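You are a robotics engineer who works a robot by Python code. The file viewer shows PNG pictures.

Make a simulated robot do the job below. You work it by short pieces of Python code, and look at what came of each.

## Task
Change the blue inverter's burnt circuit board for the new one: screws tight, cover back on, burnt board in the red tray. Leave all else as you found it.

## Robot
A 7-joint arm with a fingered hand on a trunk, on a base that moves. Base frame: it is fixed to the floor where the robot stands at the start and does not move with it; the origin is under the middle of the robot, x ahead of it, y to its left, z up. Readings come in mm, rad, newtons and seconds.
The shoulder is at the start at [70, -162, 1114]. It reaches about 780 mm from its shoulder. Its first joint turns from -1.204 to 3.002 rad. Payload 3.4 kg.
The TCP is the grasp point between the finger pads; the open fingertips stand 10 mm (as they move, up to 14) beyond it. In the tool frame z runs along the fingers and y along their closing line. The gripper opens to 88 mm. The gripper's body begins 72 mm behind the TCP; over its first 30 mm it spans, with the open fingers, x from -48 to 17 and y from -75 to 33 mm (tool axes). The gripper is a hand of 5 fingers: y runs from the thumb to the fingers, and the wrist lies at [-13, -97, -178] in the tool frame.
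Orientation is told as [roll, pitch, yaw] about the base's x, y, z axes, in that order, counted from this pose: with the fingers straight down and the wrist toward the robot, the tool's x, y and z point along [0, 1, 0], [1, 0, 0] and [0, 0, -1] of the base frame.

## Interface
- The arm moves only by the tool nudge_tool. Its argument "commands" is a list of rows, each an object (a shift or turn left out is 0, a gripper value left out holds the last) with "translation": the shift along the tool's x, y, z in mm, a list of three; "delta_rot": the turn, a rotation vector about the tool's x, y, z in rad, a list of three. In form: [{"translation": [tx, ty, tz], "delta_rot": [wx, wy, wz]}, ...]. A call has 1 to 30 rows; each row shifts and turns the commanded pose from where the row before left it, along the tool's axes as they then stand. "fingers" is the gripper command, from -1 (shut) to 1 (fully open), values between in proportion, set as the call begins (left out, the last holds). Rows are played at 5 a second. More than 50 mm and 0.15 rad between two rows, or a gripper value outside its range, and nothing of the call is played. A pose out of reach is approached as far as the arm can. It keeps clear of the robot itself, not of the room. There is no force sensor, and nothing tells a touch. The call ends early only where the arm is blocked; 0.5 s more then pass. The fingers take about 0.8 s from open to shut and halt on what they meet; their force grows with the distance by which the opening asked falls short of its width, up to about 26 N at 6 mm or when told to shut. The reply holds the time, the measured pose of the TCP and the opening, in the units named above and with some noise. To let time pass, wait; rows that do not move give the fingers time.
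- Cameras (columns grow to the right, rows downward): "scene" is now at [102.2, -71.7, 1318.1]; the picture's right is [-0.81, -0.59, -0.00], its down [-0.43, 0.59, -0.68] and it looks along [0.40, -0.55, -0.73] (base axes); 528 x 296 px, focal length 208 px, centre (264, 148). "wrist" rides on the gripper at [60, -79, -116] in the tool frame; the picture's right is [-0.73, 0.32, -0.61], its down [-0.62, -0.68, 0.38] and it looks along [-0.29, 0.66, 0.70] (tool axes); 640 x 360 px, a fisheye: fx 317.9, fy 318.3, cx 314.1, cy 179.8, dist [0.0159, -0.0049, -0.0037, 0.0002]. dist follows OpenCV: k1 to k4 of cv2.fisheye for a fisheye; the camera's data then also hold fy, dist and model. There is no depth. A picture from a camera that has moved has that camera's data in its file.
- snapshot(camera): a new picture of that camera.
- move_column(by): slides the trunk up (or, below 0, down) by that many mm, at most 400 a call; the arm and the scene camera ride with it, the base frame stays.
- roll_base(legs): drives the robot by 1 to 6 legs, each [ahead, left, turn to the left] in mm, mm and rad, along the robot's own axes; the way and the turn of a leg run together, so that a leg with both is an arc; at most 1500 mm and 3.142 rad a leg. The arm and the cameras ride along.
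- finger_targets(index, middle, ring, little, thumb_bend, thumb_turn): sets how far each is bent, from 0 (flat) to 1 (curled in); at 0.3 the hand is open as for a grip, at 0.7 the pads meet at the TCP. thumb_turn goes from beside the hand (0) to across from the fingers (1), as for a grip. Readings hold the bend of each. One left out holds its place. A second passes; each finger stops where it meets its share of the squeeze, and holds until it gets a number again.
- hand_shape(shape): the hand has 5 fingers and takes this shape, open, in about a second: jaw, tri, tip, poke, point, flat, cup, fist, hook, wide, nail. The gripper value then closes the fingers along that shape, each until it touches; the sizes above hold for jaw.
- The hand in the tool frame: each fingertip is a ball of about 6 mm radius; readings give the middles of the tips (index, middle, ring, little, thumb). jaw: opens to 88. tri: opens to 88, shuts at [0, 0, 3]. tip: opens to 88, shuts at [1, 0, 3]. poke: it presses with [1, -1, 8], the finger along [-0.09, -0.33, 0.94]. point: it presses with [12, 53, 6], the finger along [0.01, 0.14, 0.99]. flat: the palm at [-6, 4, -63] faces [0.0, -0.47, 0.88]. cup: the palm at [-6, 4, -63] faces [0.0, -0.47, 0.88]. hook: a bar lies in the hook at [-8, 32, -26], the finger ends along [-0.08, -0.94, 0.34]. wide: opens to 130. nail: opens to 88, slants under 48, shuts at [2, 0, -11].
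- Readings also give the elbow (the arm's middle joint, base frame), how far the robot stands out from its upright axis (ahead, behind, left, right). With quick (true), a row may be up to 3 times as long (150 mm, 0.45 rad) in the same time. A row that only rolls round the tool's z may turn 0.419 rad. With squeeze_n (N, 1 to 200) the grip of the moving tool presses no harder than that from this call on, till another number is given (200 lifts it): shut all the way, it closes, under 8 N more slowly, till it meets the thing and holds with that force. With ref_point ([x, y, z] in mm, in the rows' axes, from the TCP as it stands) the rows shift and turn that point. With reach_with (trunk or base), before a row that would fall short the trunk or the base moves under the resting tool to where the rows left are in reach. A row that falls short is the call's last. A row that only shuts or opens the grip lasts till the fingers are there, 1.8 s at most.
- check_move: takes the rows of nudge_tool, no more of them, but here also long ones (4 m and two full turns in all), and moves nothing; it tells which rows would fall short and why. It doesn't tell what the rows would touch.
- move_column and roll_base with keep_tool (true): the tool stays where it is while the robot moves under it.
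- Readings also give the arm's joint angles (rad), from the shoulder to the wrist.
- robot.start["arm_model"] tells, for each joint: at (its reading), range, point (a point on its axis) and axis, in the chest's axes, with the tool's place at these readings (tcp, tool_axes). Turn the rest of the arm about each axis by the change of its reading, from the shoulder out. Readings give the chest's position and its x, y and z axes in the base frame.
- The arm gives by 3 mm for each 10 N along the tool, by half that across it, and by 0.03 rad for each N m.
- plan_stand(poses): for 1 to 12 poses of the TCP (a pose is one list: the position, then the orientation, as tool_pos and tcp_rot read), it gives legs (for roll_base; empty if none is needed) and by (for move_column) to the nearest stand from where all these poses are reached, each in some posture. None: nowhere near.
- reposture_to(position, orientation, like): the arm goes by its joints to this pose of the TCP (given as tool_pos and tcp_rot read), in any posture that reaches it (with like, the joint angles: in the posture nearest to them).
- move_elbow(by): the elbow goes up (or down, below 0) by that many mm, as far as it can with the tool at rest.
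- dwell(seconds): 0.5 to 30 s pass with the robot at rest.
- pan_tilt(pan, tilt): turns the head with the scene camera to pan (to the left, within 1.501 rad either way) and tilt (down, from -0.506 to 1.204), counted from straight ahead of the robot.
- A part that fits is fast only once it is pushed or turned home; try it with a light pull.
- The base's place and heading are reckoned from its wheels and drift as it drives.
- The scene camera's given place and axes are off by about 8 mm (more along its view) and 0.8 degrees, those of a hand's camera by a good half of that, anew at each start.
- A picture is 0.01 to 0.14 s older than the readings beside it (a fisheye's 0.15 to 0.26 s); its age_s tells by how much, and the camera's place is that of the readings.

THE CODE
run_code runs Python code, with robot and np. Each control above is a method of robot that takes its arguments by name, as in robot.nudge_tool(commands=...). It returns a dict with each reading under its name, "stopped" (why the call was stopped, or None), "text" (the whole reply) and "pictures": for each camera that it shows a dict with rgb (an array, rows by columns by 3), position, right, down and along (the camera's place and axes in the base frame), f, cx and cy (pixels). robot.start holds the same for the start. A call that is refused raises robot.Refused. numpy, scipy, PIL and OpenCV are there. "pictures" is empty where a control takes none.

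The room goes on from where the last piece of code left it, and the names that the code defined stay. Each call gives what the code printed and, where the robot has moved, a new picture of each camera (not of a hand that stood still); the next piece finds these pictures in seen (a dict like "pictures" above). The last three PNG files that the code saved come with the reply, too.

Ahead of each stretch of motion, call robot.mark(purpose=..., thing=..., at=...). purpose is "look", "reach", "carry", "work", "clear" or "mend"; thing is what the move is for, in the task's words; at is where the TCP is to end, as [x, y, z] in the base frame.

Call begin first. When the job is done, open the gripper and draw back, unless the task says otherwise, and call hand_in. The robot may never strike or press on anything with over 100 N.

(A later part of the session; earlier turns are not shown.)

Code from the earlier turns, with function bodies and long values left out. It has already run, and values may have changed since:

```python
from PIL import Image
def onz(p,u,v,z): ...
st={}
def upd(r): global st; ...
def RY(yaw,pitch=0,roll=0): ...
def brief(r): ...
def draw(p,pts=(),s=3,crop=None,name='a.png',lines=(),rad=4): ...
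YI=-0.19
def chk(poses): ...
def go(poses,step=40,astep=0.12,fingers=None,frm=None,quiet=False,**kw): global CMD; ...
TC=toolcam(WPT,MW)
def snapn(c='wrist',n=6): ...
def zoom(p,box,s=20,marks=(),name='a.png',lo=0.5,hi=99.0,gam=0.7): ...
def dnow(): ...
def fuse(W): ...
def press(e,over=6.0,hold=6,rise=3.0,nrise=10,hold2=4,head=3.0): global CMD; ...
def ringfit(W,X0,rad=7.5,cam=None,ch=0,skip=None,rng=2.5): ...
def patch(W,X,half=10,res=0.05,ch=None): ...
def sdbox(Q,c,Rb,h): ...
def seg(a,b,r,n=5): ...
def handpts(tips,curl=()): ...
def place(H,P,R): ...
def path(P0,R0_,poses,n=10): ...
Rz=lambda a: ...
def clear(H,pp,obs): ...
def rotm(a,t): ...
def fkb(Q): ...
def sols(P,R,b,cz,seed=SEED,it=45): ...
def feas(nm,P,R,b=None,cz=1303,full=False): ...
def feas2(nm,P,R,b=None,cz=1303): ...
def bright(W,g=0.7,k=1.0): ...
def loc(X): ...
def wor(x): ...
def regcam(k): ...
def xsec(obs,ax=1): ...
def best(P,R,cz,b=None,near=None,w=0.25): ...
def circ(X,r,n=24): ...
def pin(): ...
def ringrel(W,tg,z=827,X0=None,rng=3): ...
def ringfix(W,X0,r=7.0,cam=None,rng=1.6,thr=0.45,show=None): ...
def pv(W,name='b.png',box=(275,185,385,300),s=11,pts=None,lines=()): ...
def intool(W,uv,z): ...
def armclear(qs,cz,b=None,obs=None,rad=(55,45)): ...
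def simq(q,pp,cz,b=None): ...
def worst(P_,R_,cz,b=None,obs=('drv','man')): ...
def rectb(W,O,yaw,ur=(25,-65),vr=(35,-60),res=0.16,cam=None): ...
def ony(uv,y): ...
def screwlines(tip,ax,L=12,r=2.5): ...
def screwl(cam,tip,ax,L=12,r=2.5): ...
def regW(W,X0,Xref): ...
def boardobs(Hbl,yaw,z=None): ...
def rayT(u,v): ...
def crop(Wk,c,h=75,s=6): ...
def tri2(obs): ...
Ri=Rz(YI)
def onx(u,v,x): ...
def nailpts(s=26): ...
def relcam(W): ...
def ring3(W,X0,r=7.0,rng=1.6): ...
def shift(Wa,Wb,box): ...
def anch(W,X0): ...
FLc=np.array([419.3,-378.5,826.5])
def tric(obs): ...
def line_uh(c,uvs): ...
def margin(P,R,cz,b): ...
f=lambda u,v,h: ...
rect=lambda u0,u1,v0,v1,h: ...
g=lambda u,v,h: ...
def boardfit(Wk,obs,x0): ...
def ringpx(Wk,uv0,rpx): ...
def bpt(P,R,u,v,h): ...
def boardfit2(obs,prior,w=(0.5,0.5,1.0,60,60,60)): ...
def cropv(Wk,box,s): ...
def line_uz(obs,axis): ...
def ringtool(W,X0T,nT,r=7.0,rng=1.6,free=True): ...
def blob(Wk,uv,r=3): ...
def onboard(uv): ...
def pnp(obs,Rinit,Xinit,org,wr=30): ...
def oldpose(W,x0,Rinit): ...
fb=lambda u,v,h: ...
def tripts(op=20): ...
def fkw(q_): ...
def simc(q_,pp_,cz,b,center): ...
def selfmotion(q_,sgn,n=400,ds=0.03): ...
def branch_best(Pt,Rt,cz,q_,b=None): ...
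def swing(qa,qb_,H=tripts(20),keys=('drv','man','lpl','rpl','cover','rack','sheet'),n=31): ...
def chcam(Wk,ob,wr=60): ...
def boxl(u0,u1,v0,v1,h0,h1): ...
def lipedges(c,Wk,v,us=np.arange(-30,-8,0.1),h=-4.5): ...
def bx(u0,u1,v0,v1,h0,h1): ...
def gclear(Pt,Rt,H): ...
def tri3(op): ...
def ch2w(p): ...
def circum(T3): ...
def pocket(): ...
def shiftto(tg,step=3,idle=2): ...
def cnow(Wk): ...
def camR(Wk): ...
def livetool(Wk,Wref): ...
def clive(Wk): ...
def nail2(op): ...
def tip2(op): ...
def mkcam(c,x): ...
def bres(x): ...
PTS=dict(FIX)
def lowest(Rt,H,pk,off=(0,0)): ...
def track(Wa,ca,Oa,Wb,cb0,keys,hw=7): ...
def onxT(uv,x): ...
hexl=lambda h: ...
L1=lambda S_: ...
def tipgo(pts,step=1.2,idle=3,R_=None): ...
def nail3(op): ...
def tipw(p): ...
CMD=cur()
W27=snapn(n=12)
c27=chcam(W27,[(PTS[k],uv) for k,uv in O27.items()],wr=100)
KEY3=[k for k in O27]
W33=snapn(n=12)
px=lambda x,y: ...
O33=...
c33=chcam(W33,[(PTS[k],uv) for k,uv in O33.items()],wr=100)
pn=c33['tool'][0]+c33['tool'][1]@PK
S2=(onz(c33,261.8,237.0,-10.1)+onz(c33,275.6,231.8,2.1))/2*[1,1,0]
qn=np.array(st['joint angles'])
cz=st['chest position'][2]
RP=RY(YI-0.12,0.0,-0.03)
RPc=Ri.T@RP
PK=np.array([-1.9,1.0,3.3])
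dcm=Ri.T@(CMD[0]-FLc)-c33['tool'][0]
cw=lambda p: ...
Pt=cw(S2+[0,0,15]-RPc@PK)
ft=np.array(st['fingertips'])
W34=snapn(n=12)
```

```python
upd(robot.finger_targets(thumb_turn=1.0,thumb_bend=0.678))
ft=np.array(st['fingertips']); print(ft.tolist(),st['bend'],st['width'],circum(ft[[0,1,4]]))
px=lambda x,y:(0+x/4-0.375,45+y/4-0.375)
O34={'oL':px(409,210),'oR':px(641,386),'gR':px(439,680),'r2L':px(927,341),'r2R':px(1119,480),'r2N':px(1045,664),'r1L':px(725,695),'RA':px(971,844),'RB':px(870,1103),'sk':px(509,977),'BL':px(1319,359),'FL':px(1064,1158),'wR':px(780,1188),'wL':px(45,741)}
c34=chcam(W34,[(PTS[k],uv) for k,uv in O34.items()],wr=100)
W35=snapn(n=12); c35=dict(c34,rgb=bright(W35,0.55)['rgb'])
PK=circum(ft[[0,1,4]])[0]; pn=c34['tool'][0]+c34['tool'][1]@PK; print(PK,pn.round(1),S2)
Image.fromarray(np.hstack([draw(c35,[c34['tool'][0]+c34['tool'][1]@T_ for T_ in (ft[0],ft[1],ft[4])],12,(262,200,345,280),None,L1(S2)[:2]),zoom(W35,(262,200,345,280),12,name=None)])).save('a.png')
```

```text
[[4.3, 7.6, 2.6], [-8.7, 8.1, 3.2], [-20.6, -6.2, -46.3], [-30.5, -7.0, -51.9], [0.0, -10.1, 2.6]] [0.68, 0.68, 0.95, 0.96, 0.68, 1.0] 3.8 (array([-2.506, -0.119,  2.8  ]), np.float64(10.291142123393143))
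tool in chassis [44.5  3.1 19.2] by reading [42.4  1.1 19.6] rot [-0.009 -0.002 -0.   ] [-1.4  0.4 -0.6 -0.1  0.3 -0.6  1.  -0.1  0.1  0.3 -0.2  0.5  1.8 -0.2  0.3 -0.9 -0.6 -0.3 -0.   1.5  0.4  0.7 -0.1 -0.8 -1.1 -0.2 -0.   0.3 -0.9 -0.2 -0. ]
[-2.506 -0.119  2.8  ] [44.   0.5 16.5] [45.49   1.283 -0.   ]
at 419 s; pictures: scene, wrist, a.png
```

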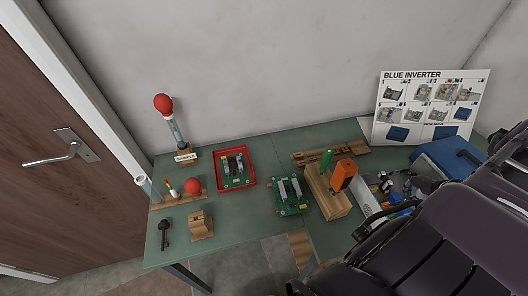

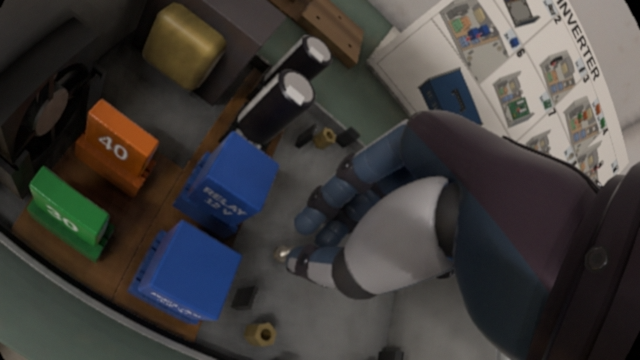

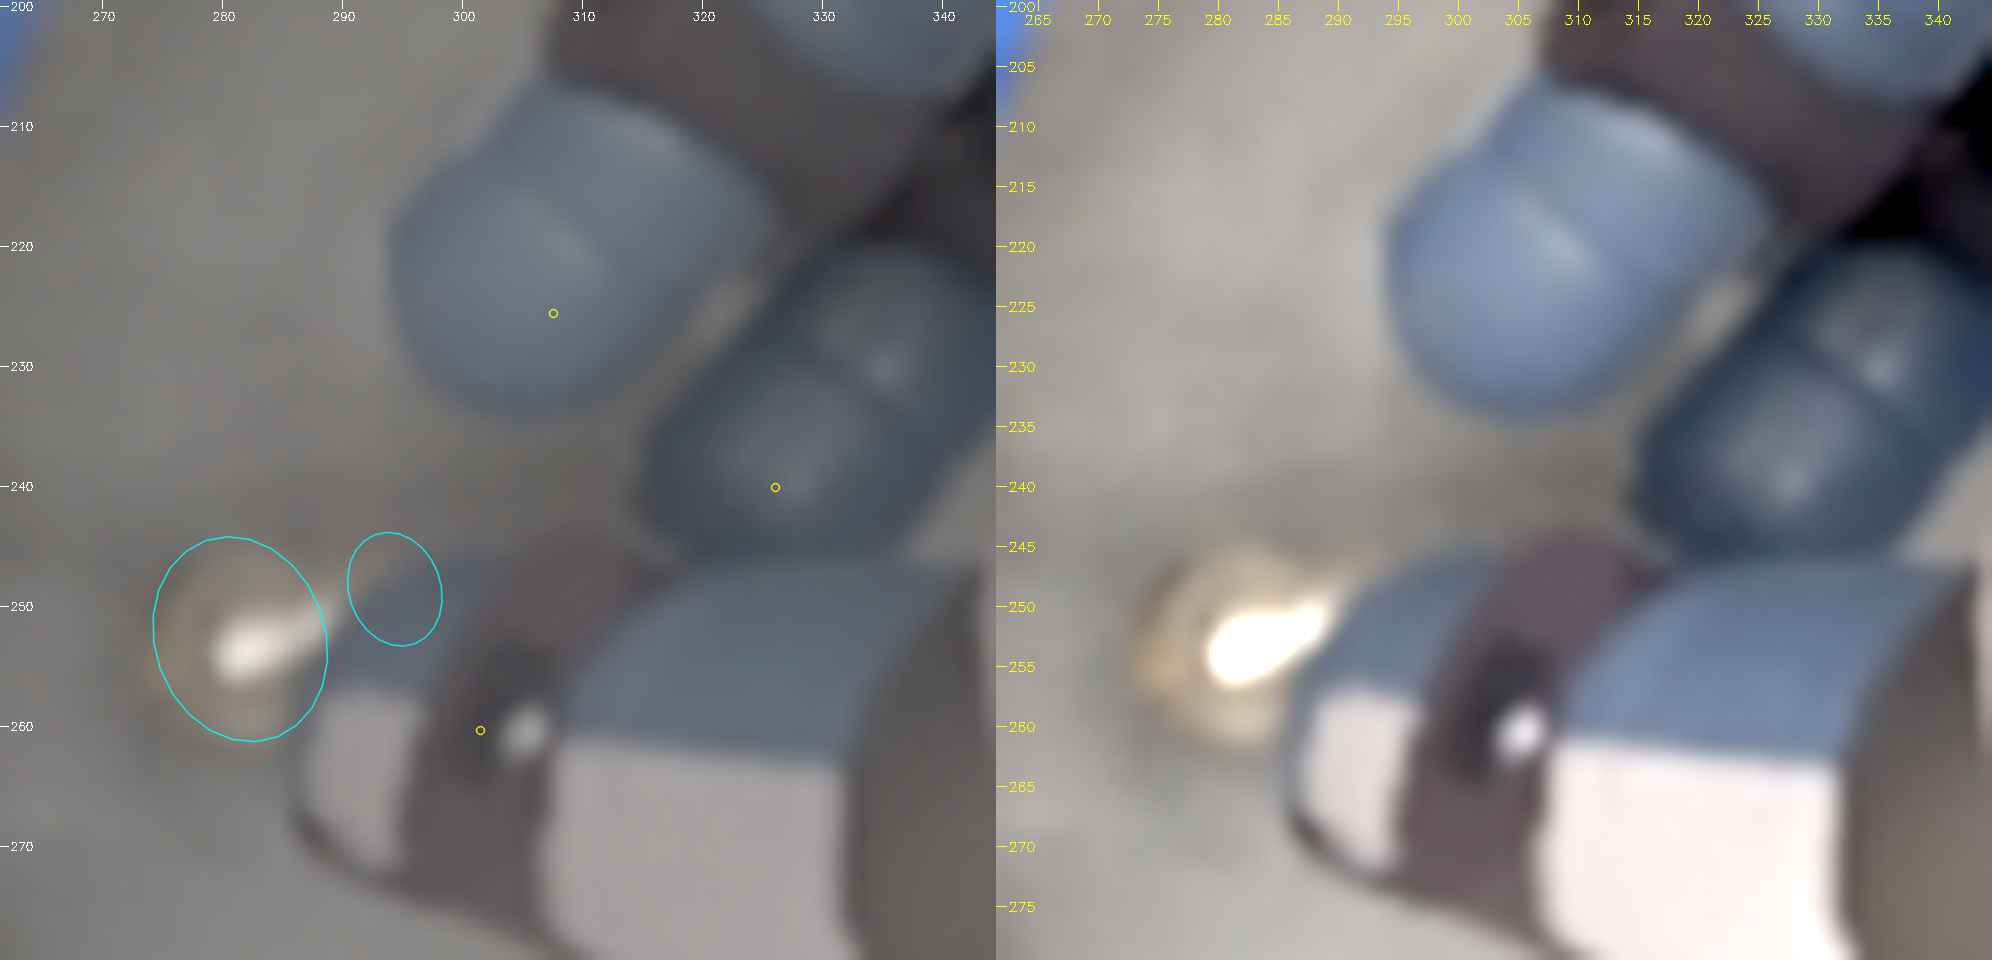

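```python
print([ (lambda o,dv,z:(o+dv*(z-o[2])/dv[2]).round(1))(*rayT(*uv),3.0) for uv in ((305.2,223.3),(326,238.7),(300,260))])
PK=np.array([-1.7,0.8,3.0]); pn=c34['tool'][0]+c34['tool'][1]@PK; S2=onz(c34,281.6,253.0,-10.1)*[1,1,0]; print(pn.round(1),S2.round(1))
d=S2+[0,0,-3.4]-pn; Pn=CMD[0]+Ri@d; Pm=CMD[0]+Ri@(d*[1,1,0.4])
r=go([(Pm,RP,4),(Pn,RP,2.5),(Pn,RP),(Pn,RP),(Pn,RP)],quiet=True)
W36=snapn(n=12); print(st['fingertips'],st['width'])
c36=track(W34,c34,None,W36,mkcam(c34,np.r_[d,0,0,0]),KEY3,hw=6); pn=c36['tool'][0]+c36['tool'][1]@PK; print(pn.round(2))
Image.fromarray(np.hstack([draw(c36,[c36['tool'][0]+c36['tool'][1]@PK],12,(262,200,345,280),None,L1(S2)[:2]),zoom(W36,(262,200,345,280),12,name=None)])).save('a.png')
```

```text
[array([5.8, 8.1, 3. ]), array([-8.2,  8.6,  3. ]), array([  0.6, -10.2,   3. ])]
[45.   1.2 16.3] [45.4  1.1 -0. ]
[[4.3, 7.6, 2.6], [-8.7, 8.1, 3.2], [-20.6, -6.2, -46.3], [-30.5, -7.0, -51.9], [0.0, -10.1, 2.6]] 3.8
12 points, residual 0.34 [-0.058  0.294 -0.486  0.002 -0.003 -0.001]
[45.39  1.44 -3.89]
at 421 s; pictures: scene, wrist, a.png
```

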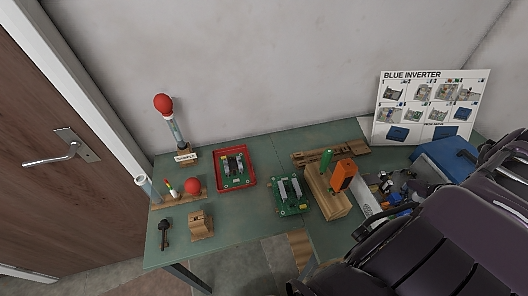

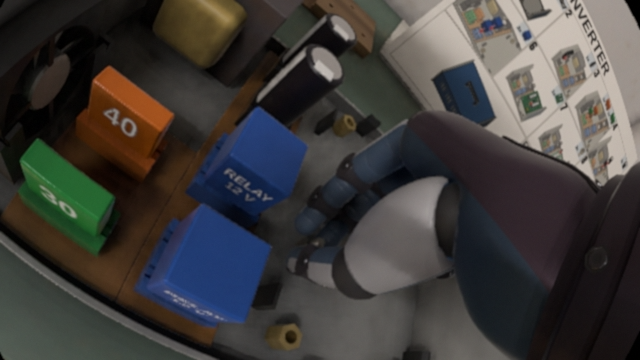

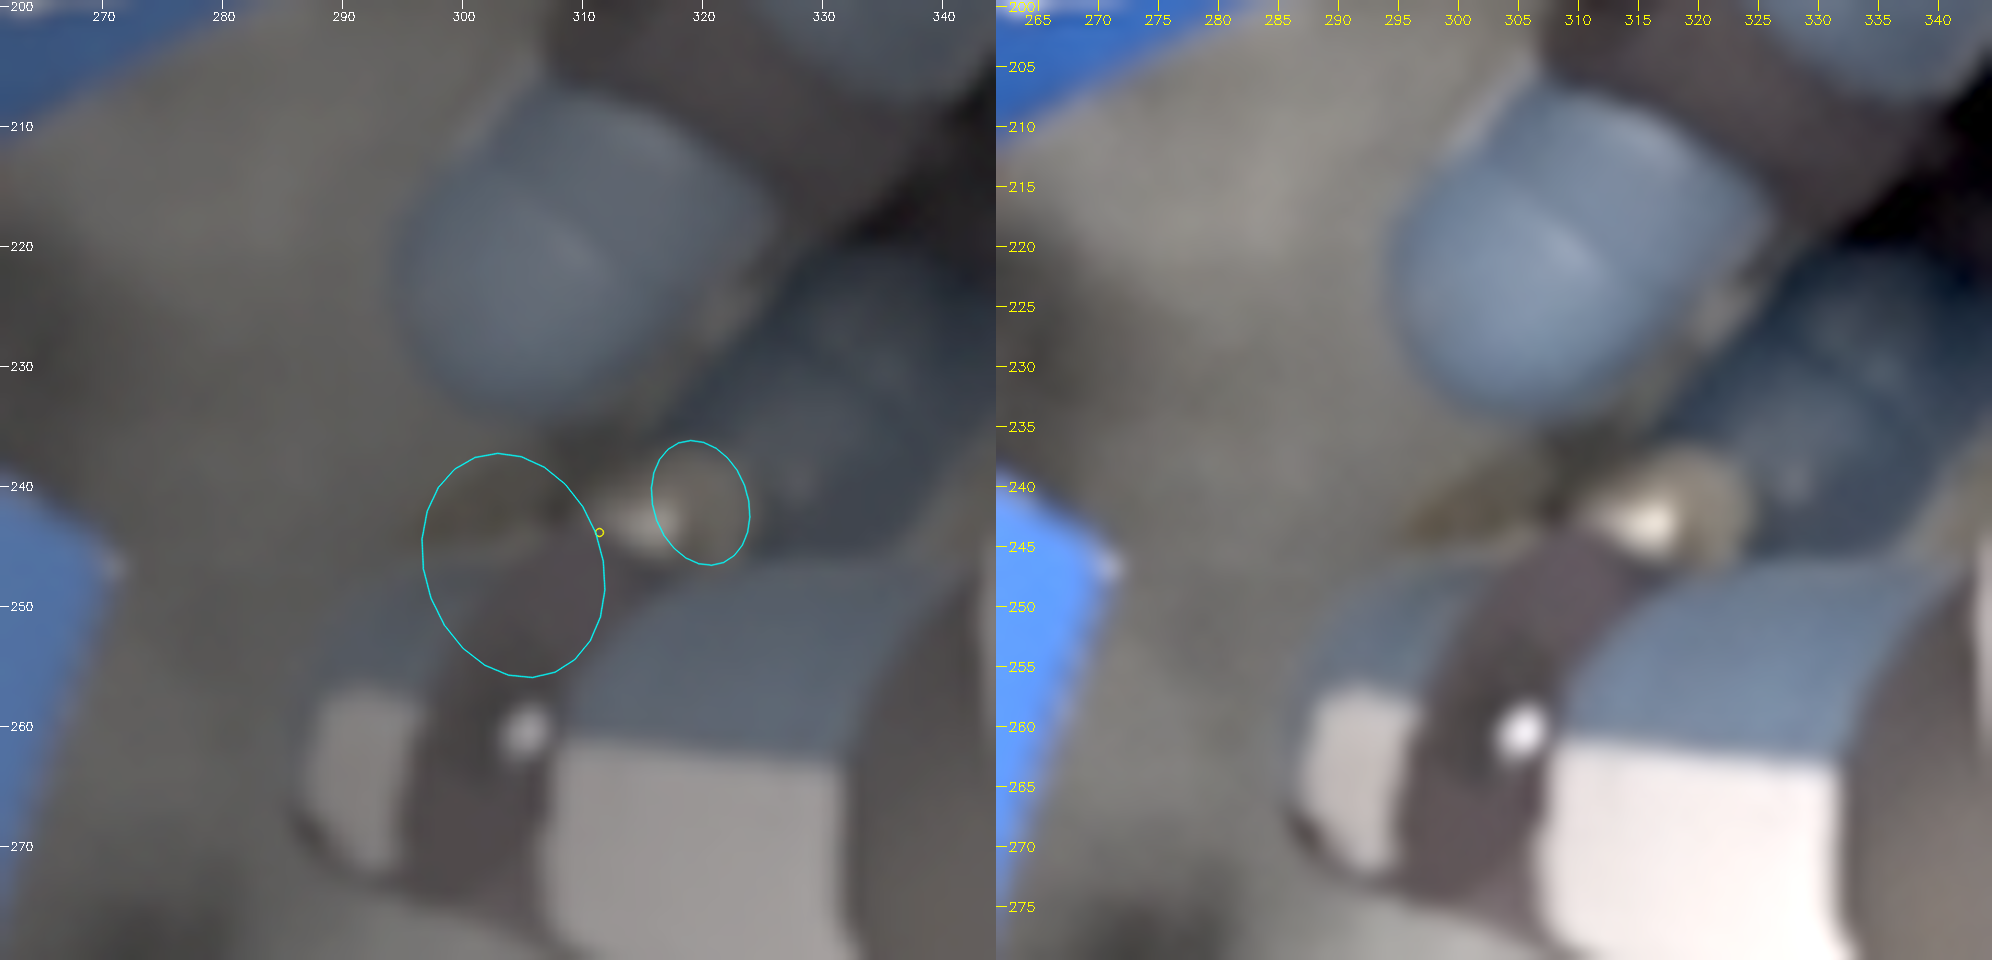

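```python
upd(robot.finger_targets(index=0.708,middle=0.712,thumb_bend=0.705)); ft=np.array(st['fingertips']); print(ft[[0,1,4]].tolist(),st['bend'],st['width'],circum(ft[[0,1,4]]))
W37=snapn(n=10)
robot.mark(purpose='mend',thing='fallen screw',at=[640,105,812])
Pn=CMD[0]+[0,0,10]
r=go([(Pn,RP,3.5),(Pn,RP),(Pn,RP),(Pn,RP)],quiet=True); ft=np.array(st['fingertips']); print(ft[[0,1,4]].tolist(),st['width'],st['time_s'])
W38=snapn(n=10)
Image.fromarray(np.hstack([zoom(Wk,(270,205,345,280),13,name=None) for Wk in (W37,W38)])).save('a.png')
```

```text
[[5.0, 5.6, 2.7], [-9.5, 3.6, 2.0], [-0.3, -5.6, 2.9]] [0.7, 0.71, 0.95, 0.96, 0.7, 1.0] 0.1 (array([-1.892,  2.008,  2.533]), np.float64(7.772452886644905))
[[5.0, 5.6, 2.7], [-9.5, 3.6, 2.0], [-0.3, -5.6, 2.9]] 0.1 423.0
at 423 s; pictures: scene, wrist, a.png
```

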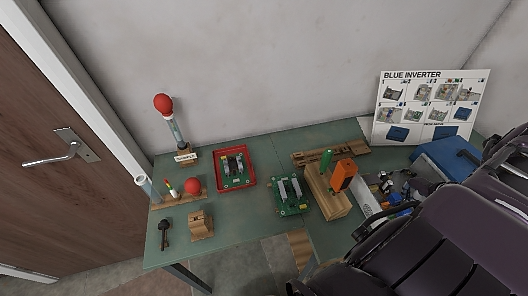

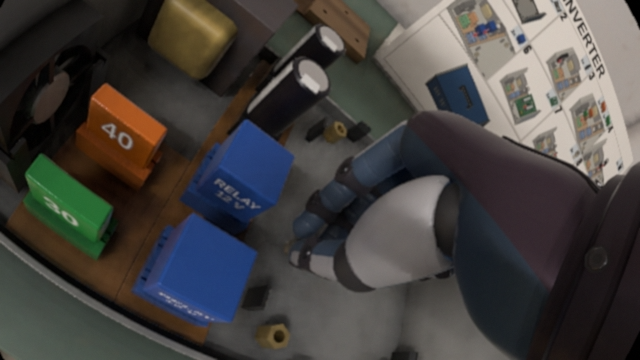

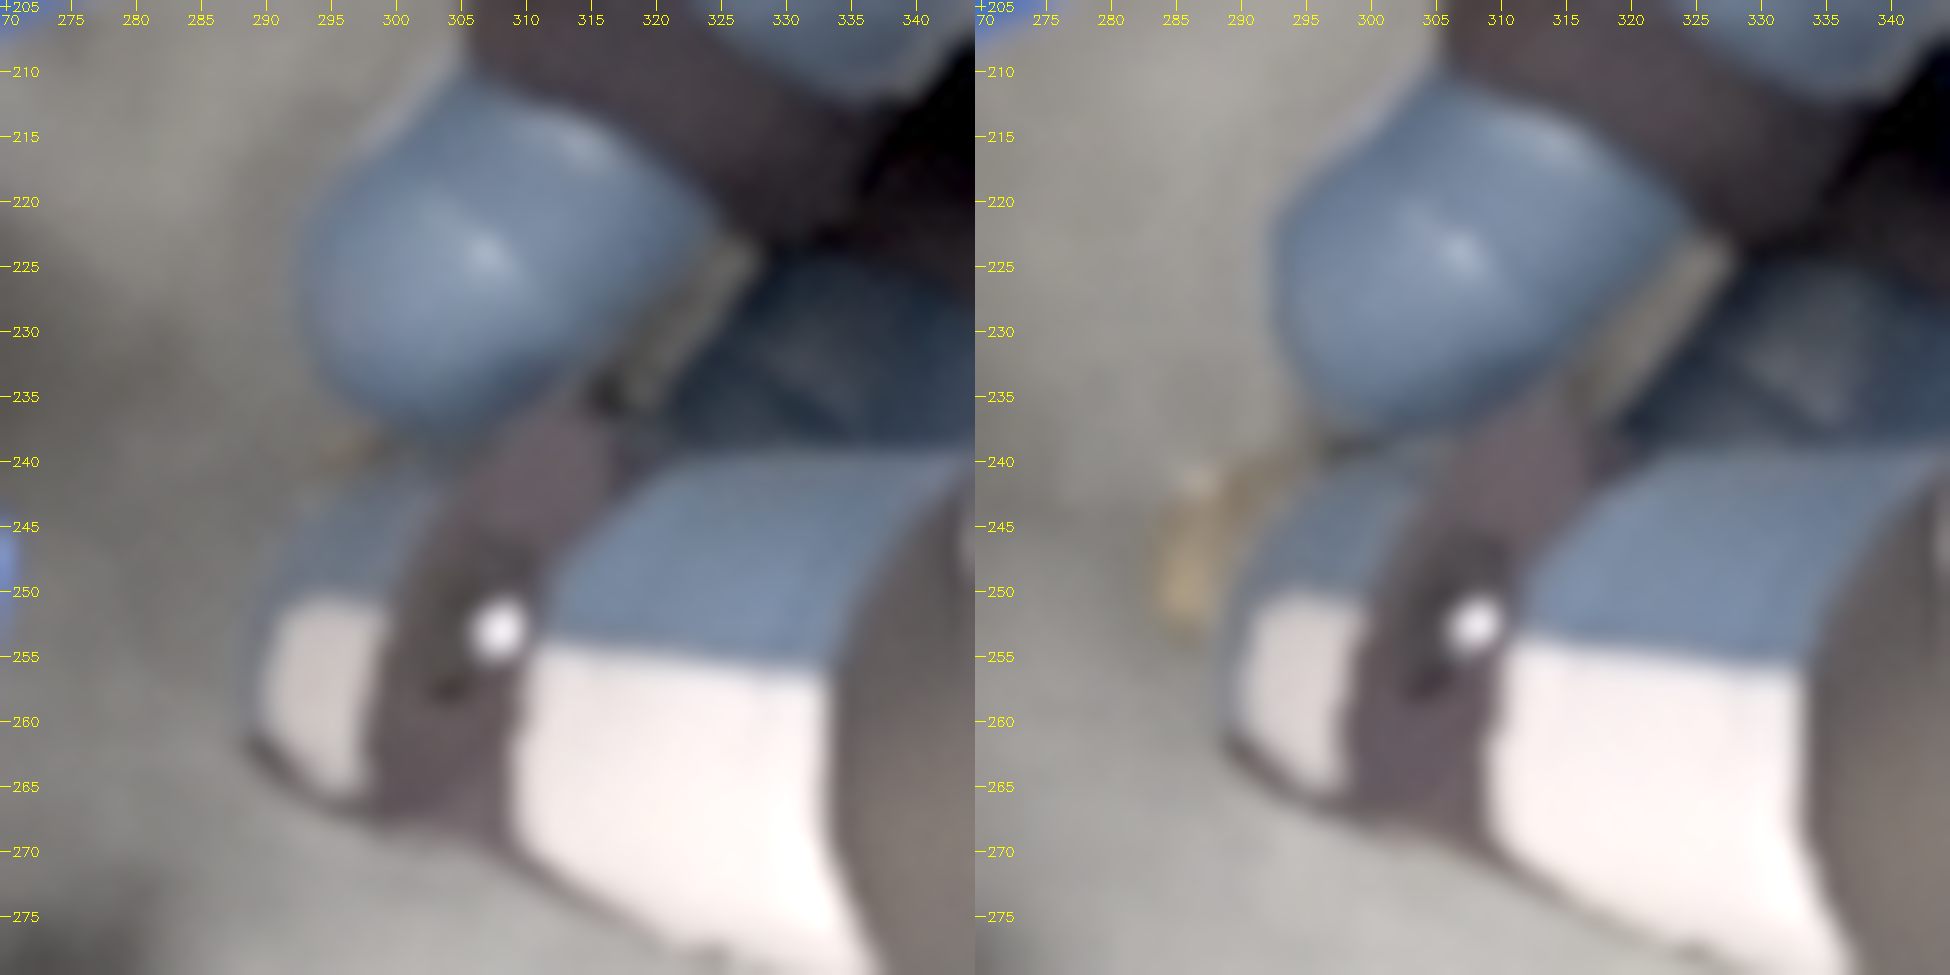

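```python
P0_=CMD[0]-[0,0,9.6]; P1_=P0_+Ri@[19,-8,0]
robot.mark(purpose='mend',thing='fallen screw',at=P1_.round().tolist())
r=go([(P0_,RP,3.3),(P1_,RP,3),(P1_,RP)],quiet=True)
upd(robot.finger_targets(index=0.66,middle=0.66,thumb_bend=0.66))
P2_=P1_+[0,0,20]
r=go([(P2_,RP,7),(P2_,RP),(P2_,RP),(P2_,RP)],quiet=True); brief(st)
W39=snapn(n=10)
c39=track(W34,c34,None,W39,mkcam(c36,np.r_[19,-8,20.4,0,0,0]),KEY3,hw=6); print((c39['tool'][0]+c39['tool'][1]@PK).round(1))
Image.fromarray(np.hstack([draw(c39,[],12,(262,200,345,280),None,L1(S2+[19,-8,0])[:2]),zoom(W39,(262,200,345,280),12,name=None)])).save('a.png')
```

```text
stop None t 427.5 pos [478.4, -398.1, 845.7] rot [-0.034, 0.004, -0.308] w 6.5 q [-0.014, 1.536, -1.525, 1.07, 1.358, 0.536, 0.775] elb [354.9, -231.1, 1245.4]
6 points, residual 0.24 [ 0.718  0.18  -0.13  -0.002 -0.005  0.005]
[65.1 -6.4 16.4]
at 428 s; pictures: scene, wrist, a.png
```

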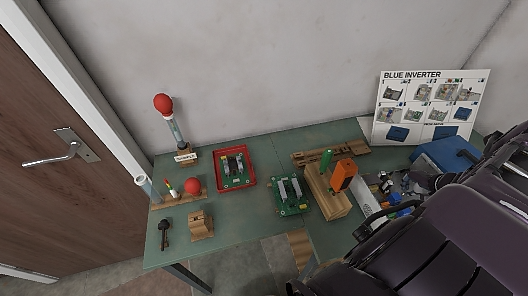

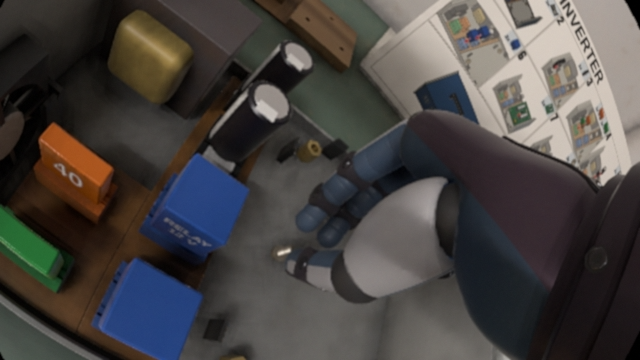

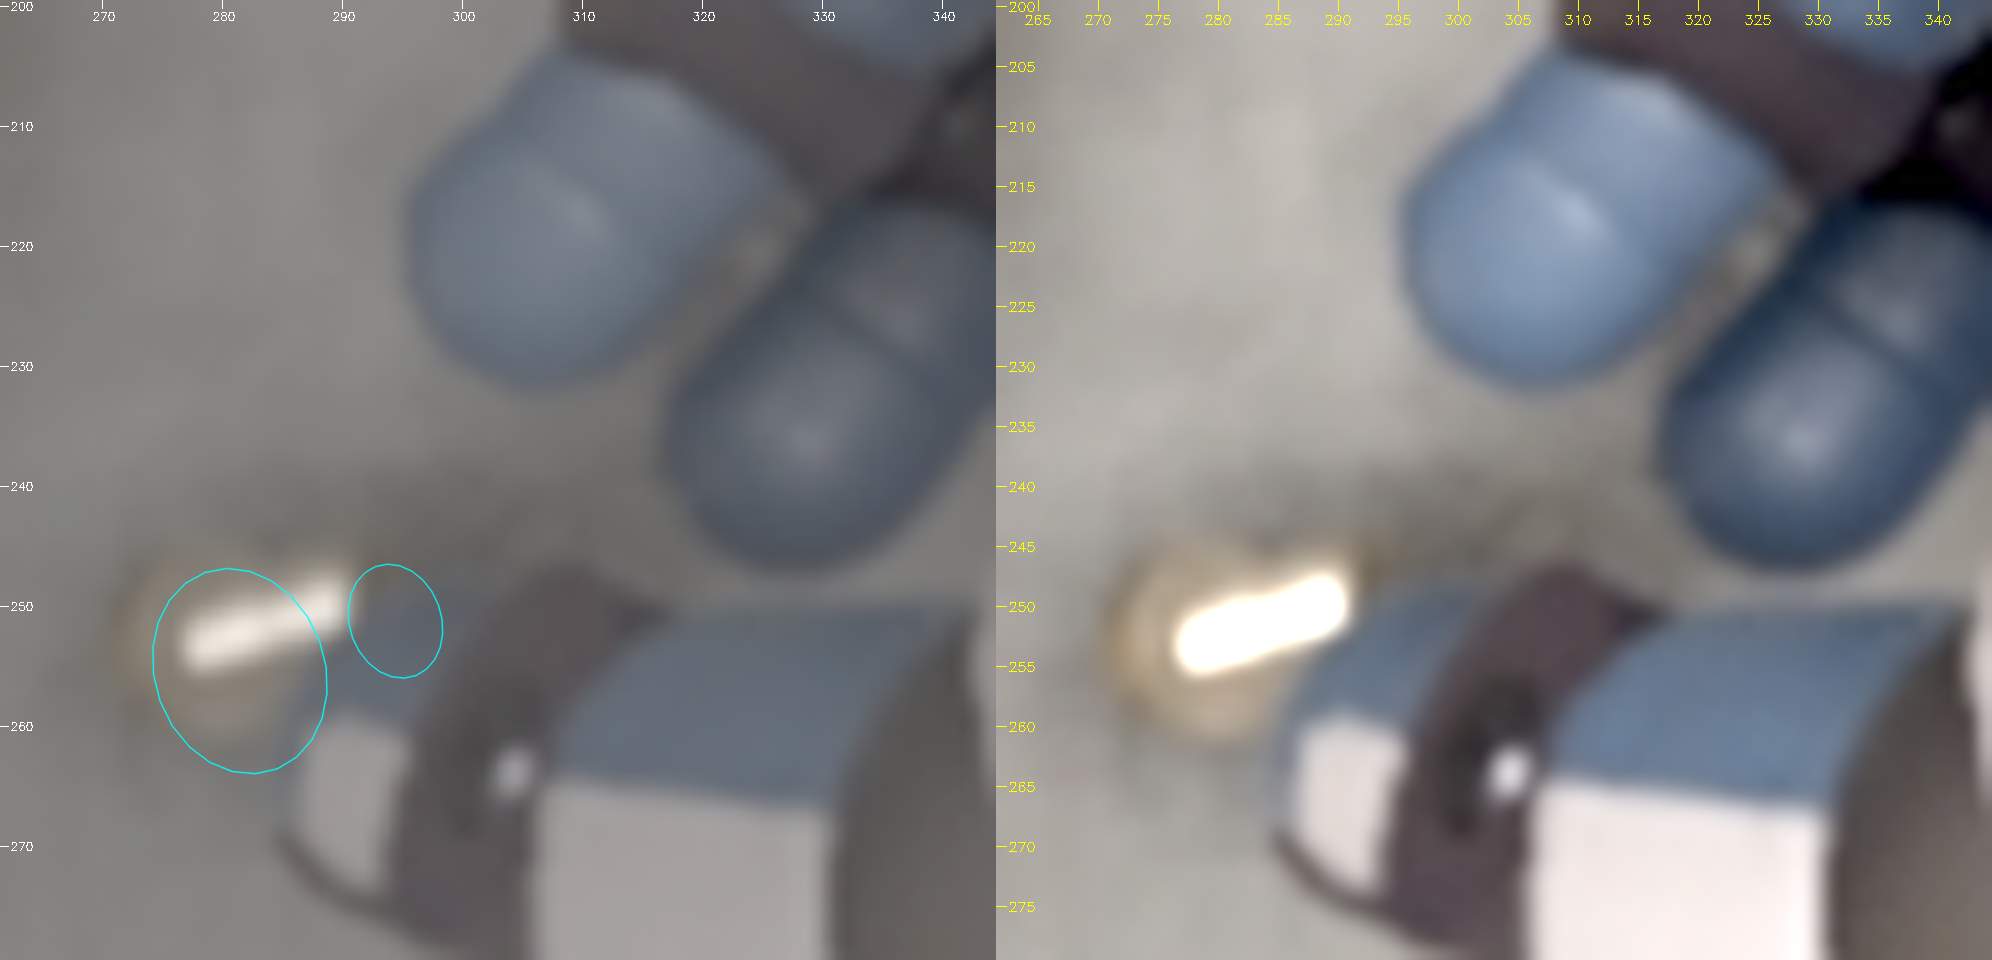

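```python
S2=onz(c39,279.2,252.5,-10.1)*[1,1,0]; print(S2)
dcm=Ri.T@(CMD[0]-FLc)-c39['tool'][0]; print(dcm)
RP=RY(YI-0.12,0.02,0); RPc=Ri.T@RP; PK=np.array([2.5,-0.3,-4.8])
Pt=cw(S2+[0,0,8]-RPc@PK)
chk([(Pt,RP),(Pt-[0,0,23],RP)])
robot.mark(purpose='mend',thing='fallen screw',at=(Pt-[0,0,22]).round().tolist())
upd(robot.hand_shape(shape='nail'))
r=go([(Pt,RP,3),(Pt,RP),(Pt,RP),(Pt,RP)],astep=0.06,fingers=-1+2*13.5/88)
W40=snapn(n=12); print(st['fingertips'],st['width'])
cg=mkcam(dict(c39,tool=(S2+[0,0,8]-RPc@PK,RPc)),np.zeros(6)); c40=track(W39,c39,None,W40,cg,KEY3,hw=6); c40=track(W27,c27,None,W40,c40,KEY3,hw=6); pn=c40['tool'][0]+c40['tool'][1]@PK; print(pn.round(2))
Image.fromarray(np.hstack([draw(c40,[],12,(270,200,350,280),None,L1(S2)[:2]),zoom(W40,(270,200,350,280),12,name=None)])).save('a.png')
```

```text
[65.31  -5.009 -0.   ]
[-2.426 -3.448  0.375]
every row is in reach
fingertips at the last pose, as now bent (base frame): [[490.0, -398.0, 804.0], [486.0, -412.0, 804.0], [468.0, -418.0, 853.0], [464.0, -428.0, 859.0], [469.0, -397.0, 804.0]]
stop None t 430.6 pos [479.4, -400.5, 829.2] rot [0.001, 0.021, -0.307] w 12.4 q [0.002, 1.456, -1.538, 0.922, 1.19, 0.565, 0.969] elb [356.2, -226.4, 1221.6]
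[[1.8, 13.9, -9.2], [-7.6, -2.6, -39.1], [-20.6, -6.2, -46.3], [-32.3, -7.5, -51.1], [2.2, -13.0, -11.6]] 12.4
10 points, residual 0.24 [ 0.295  0.163 -0.176  0.002  0.001  0.007]
7 points, residual 0.58 [ 0.538  0.187  0.009 -0.003 -0.002  0.003]
[66.11 -4.65  7.83]
at 431 s; pictures: scene, wrist, a.png
```

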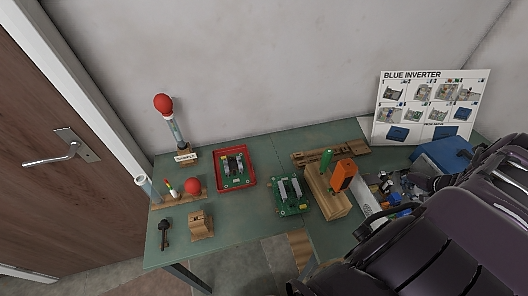

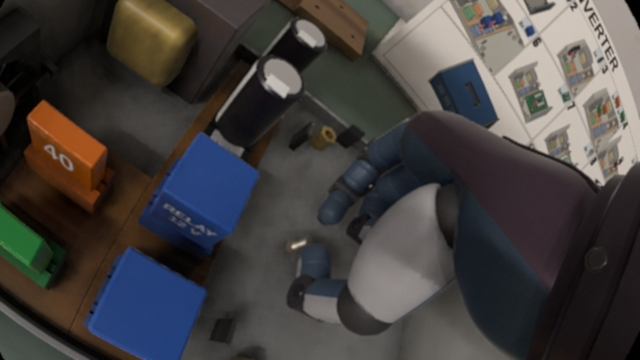

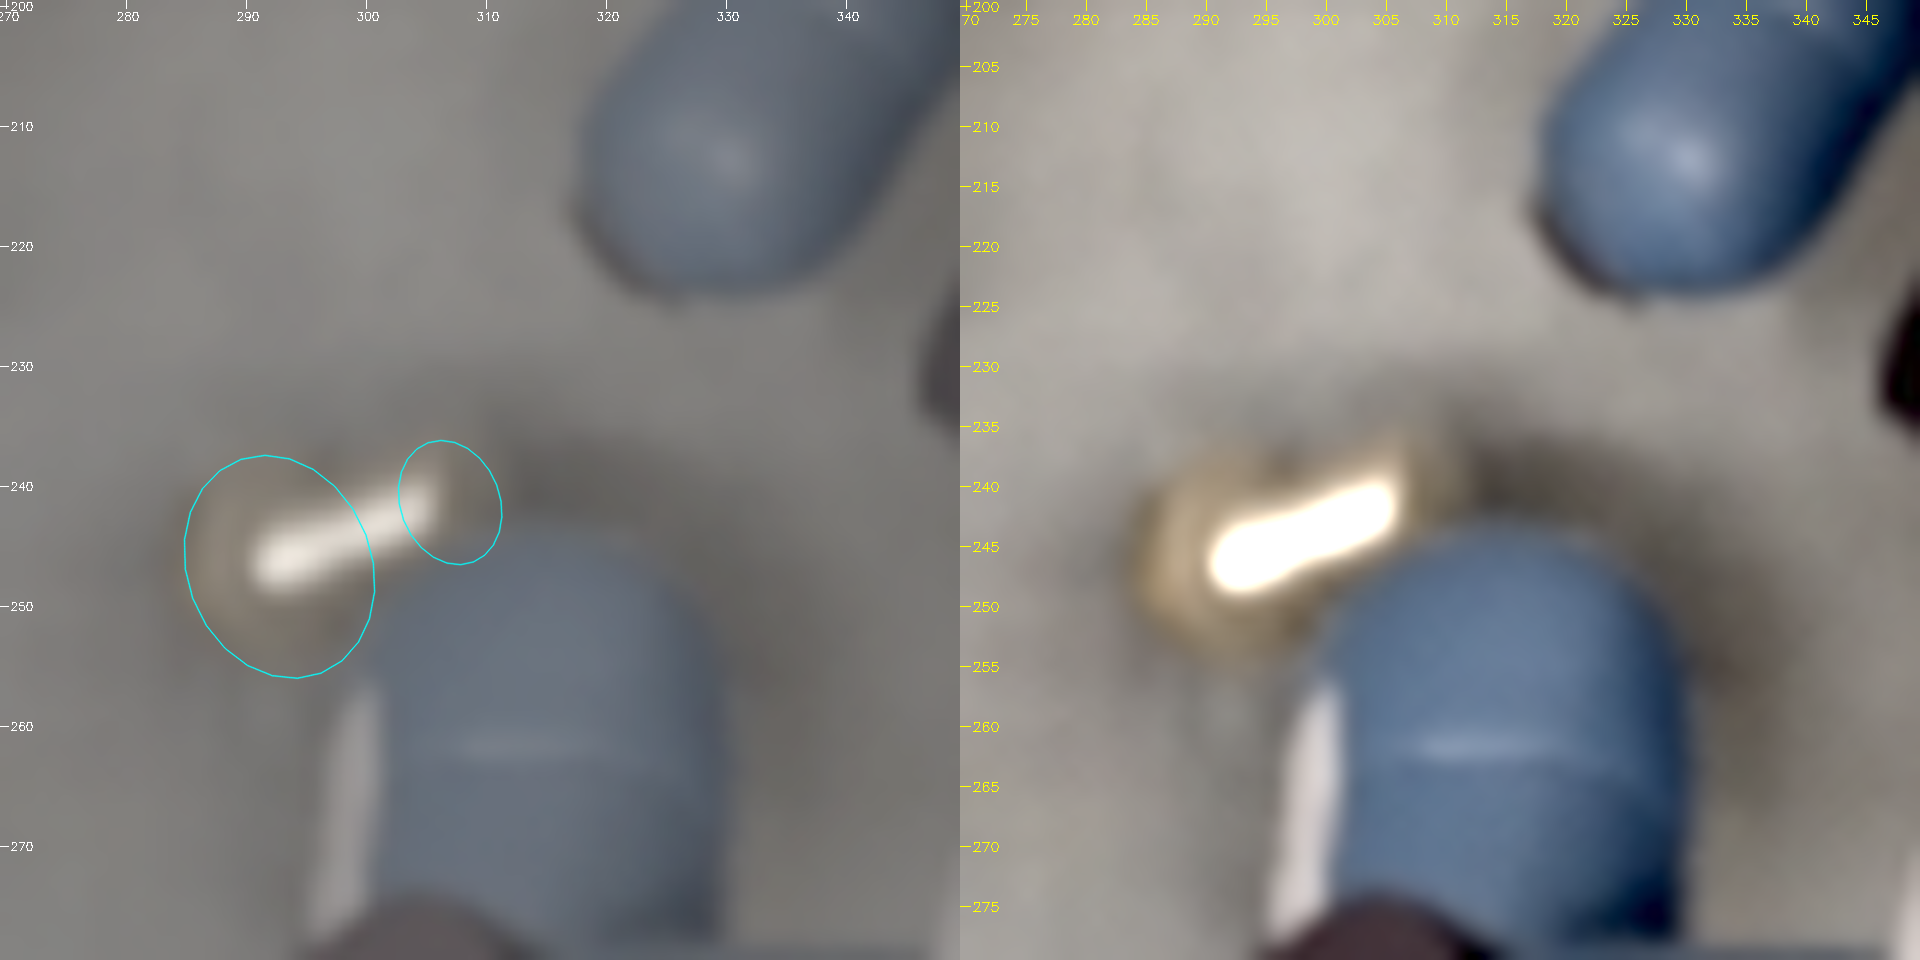

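```python
S2=onz(c40,293.0,246.0,-10.1)*[1,1,0]; d=S2+[0,0,-12.4]-pn; Pn=CMD[0]+Ri@d; Pm=CMD[0]+Ri@(d*[1,1,0.5]); print(d)
r=go([(Pm,RP,5),(Pn,RP,3),(Pn,RP),(Pn,RP),(Pn,RP)],quiet=True,squeeze_n=5)
W41=snapn(n=12)
c41=track(W40,c40,None,W41,mkcam(c40,np.r_[d,0,0,0]),KEY3,hw=6); pn=c41['tool'][0]+c41['tool'][1]@PK; print(pn.round(2),S2)
Ti=TC['position']+rayT(329.3,212.6)[1]*np.linalg.norm(np.array([2.5,13,-9.8])-TC['position']); Tt=TC['position']+rayT(314.3,257.5)[1]*np.linalg.norm(np.array([2.2,-13.4,-11.2])-TC['position']); print(Ti,Tt)
Image.fromarray(np.hstack([draw(c41,[c41['tool'][0]+c41['tool'][1]@T_ for T_ in (Ti,Tt,PK+[0,0,-3.7])],14,(295,200,360,265),None,L1(S2)[:2]),zoom(W41,(295,200,360,265),14,name=None)])).save('a.png')
```

```text
[ -0.337  -0.382 -20.23 ]
9 points, residual 0.24 [ 0.584 -0.187  0.579  0.003 -0.003 -0.001]
[ 66.34  -5.24 -11.81] [65.774 -5.035 -0.   ]
[ 2.459 12.591 -9.472] [  2.153 -13.284 -11.298]
at 433 s; pictures: scene, wrist, a.png
```

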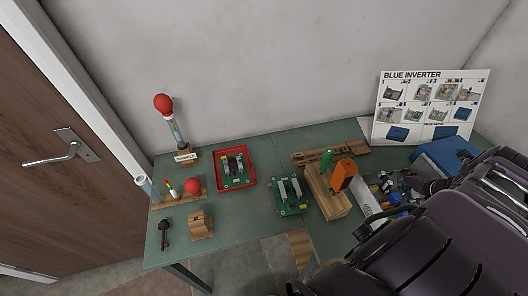

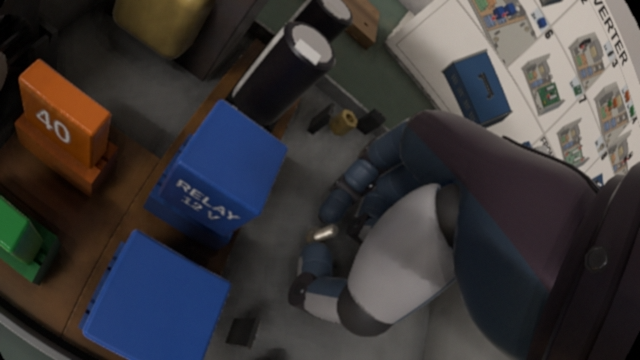

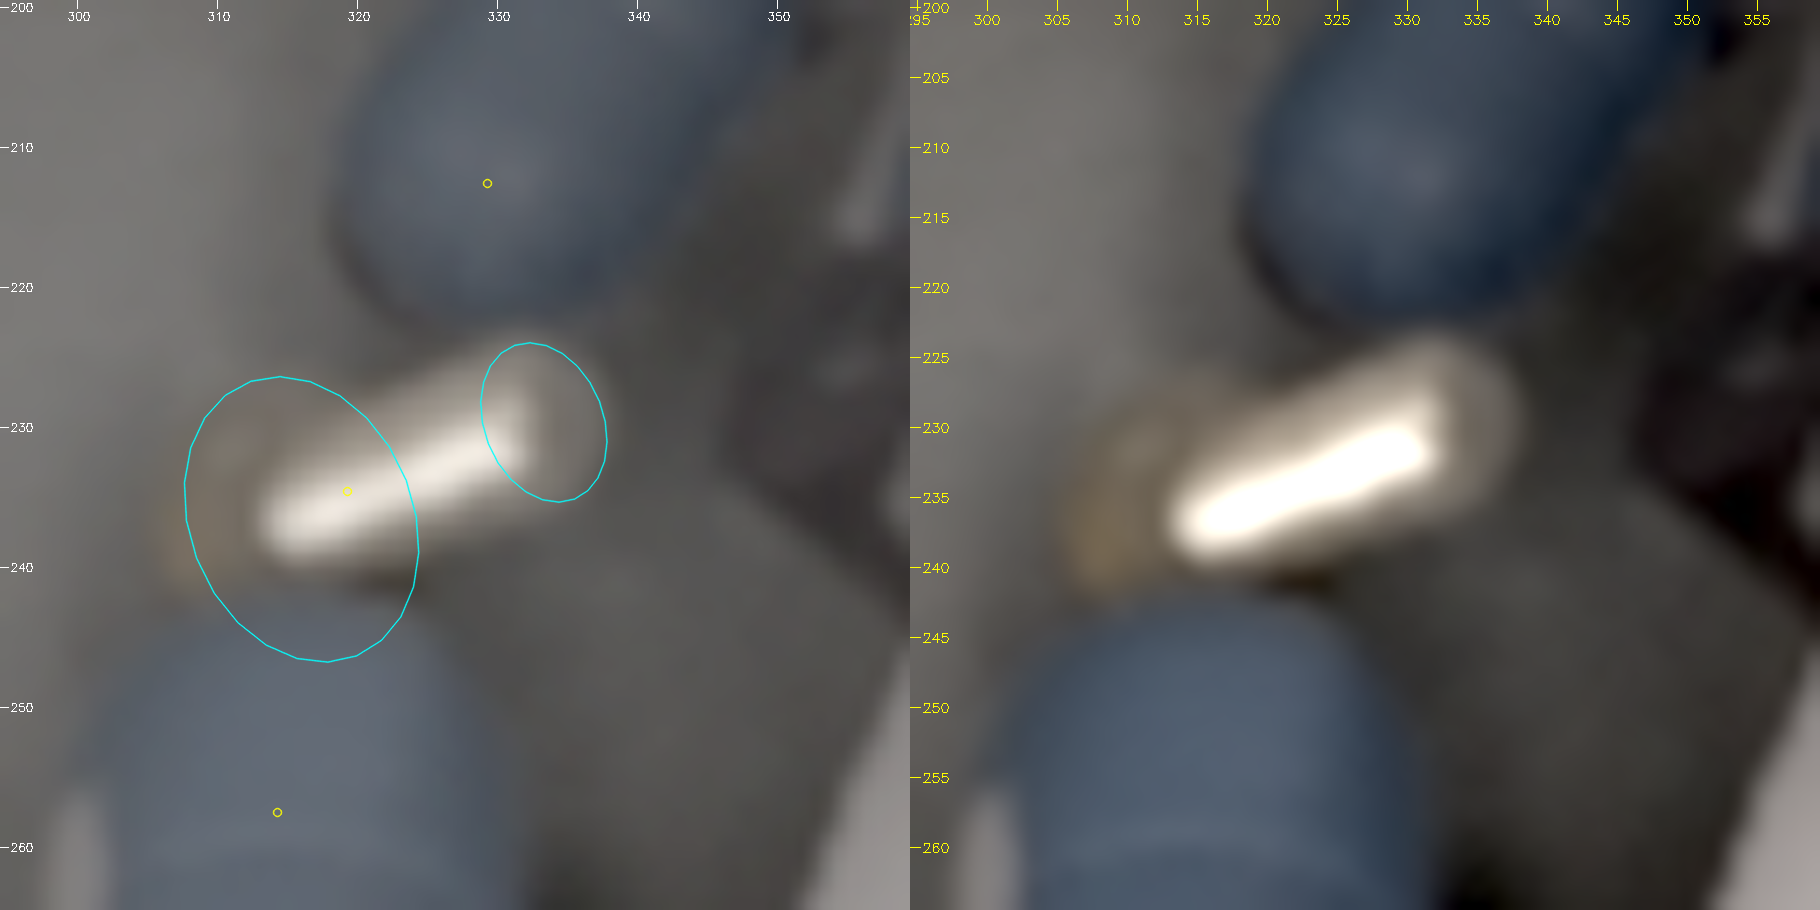

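```python
print(st['fingertips'],st['width'])
print('cmd',CMD[0].round(1),'read',st['tool_pos'],st['tcp_rot'],'moved by camera data',(np.array(W41['position'])-W40['position']).round(1),'by reading',(W41['tcp'][0]-W40['tcp'][0]).round(1),'asked',(Ri@d).round(1))
print(shift(W40,W41,(326,200,345,220)),shift(W40,W41,(292,272,330,310)),shift(W40,W41,(350,160,385,200)))
```

```text
[[1.8, 13.9, -9.2], [-7.6, -2.6, -39.1], [-20.6, -6.2, -46.3], [-32.3, -7.5, -51.1], [2.2, -13.0, -11.6]] 12.3
cmd [ 478.5 -401.4  809.8] read [479.5, -400.3, 810.7] [0.001, 0.019, -0.307] moved by camera data [ -1.5  -1.2 -19.5] by reading [  0.1   0.2 -18.5] asked [ -0.4  -0.3 -20.2]
[ 0.75 -1.27] [ 0.91 -1.61] [ 0.47 -0.34]
at 433 s; pictures: none, as the robot has not moved
```

```python
r=go([(Pn,RP)]*4,quiet=True,fingers=-1,squeeze_n=5); print(st['fingertips'][0],st['fingertips'][4],st['width'],st['time_s'])
W42=snapn(n=8)
robot.mark(purpose='mend',thing='fallen screw',at=[640,105,805])
Pn=CMD[0]+[0,0,10]
r=go([(Pn,RP,5),(Pn,RP),(Pn,RP)],quiet=True); print(st['fingertips'][0],st['fingertips'][4],st['width'],st['time_s'])
W43=snapn(n=8)
Image.fromarray(np.hstack([zoom(Wk,(295,200,360,265),14,name=None) for Wk in (W42,W43)])).save('a.png')
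```

```text
[2.9, 6.8, -10.0] [1.8, -9.8, -12.1] 4.0 434.3
[2.9, 6.8, -10.0] [1.8, -9.8, -12.1] 4.1 435.2
at 435 s; pictures: scene, wrist, a.png
```

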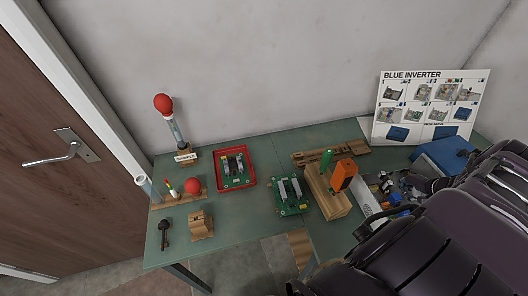

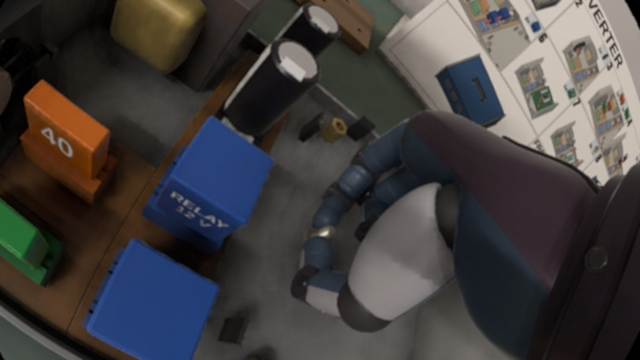

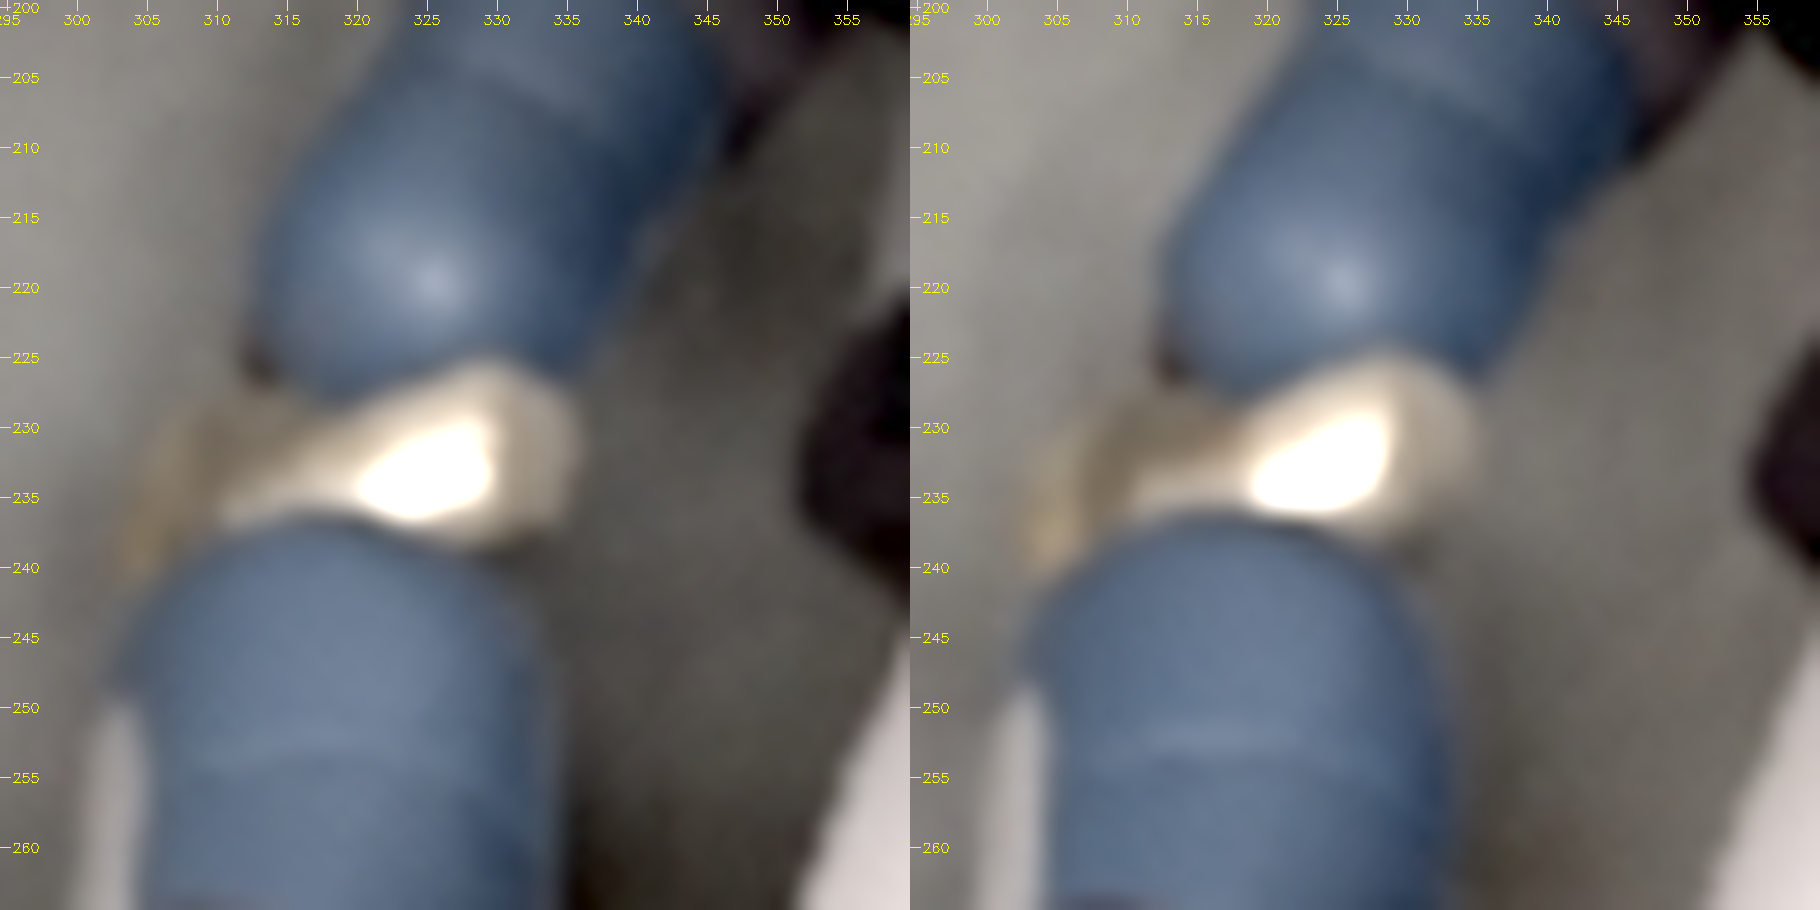

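```python
upd(robot.dwell(seconds=2.0)); print(st['fingertips'][0],st['fingertips'][4],st['width'],st['time_s'])
W44=snapn(n=8)
Image.fromarray(np.hstack([zoom(Wk,(295,200,360,265),14,name=None) for Wk in (W43,W44)])).save('a.png')
print(shift(W43,W44,(321,226,336,236)),shift(W43,W44,(300,228,312,240)),shift(W43,W44,(315,205,340,222)),shift(W43,W44,(300,245,330,265)))
```

```text
[2.9, 6.8, -10.0] [1.8, -9.8, -12.1] 4.1 437.2
[ 0.   -0.01] [ 0.03 -0.03] [0.03 0.01] [-0.   -0.02]
at 437 s; pictures: scene, wrist, a.png
```

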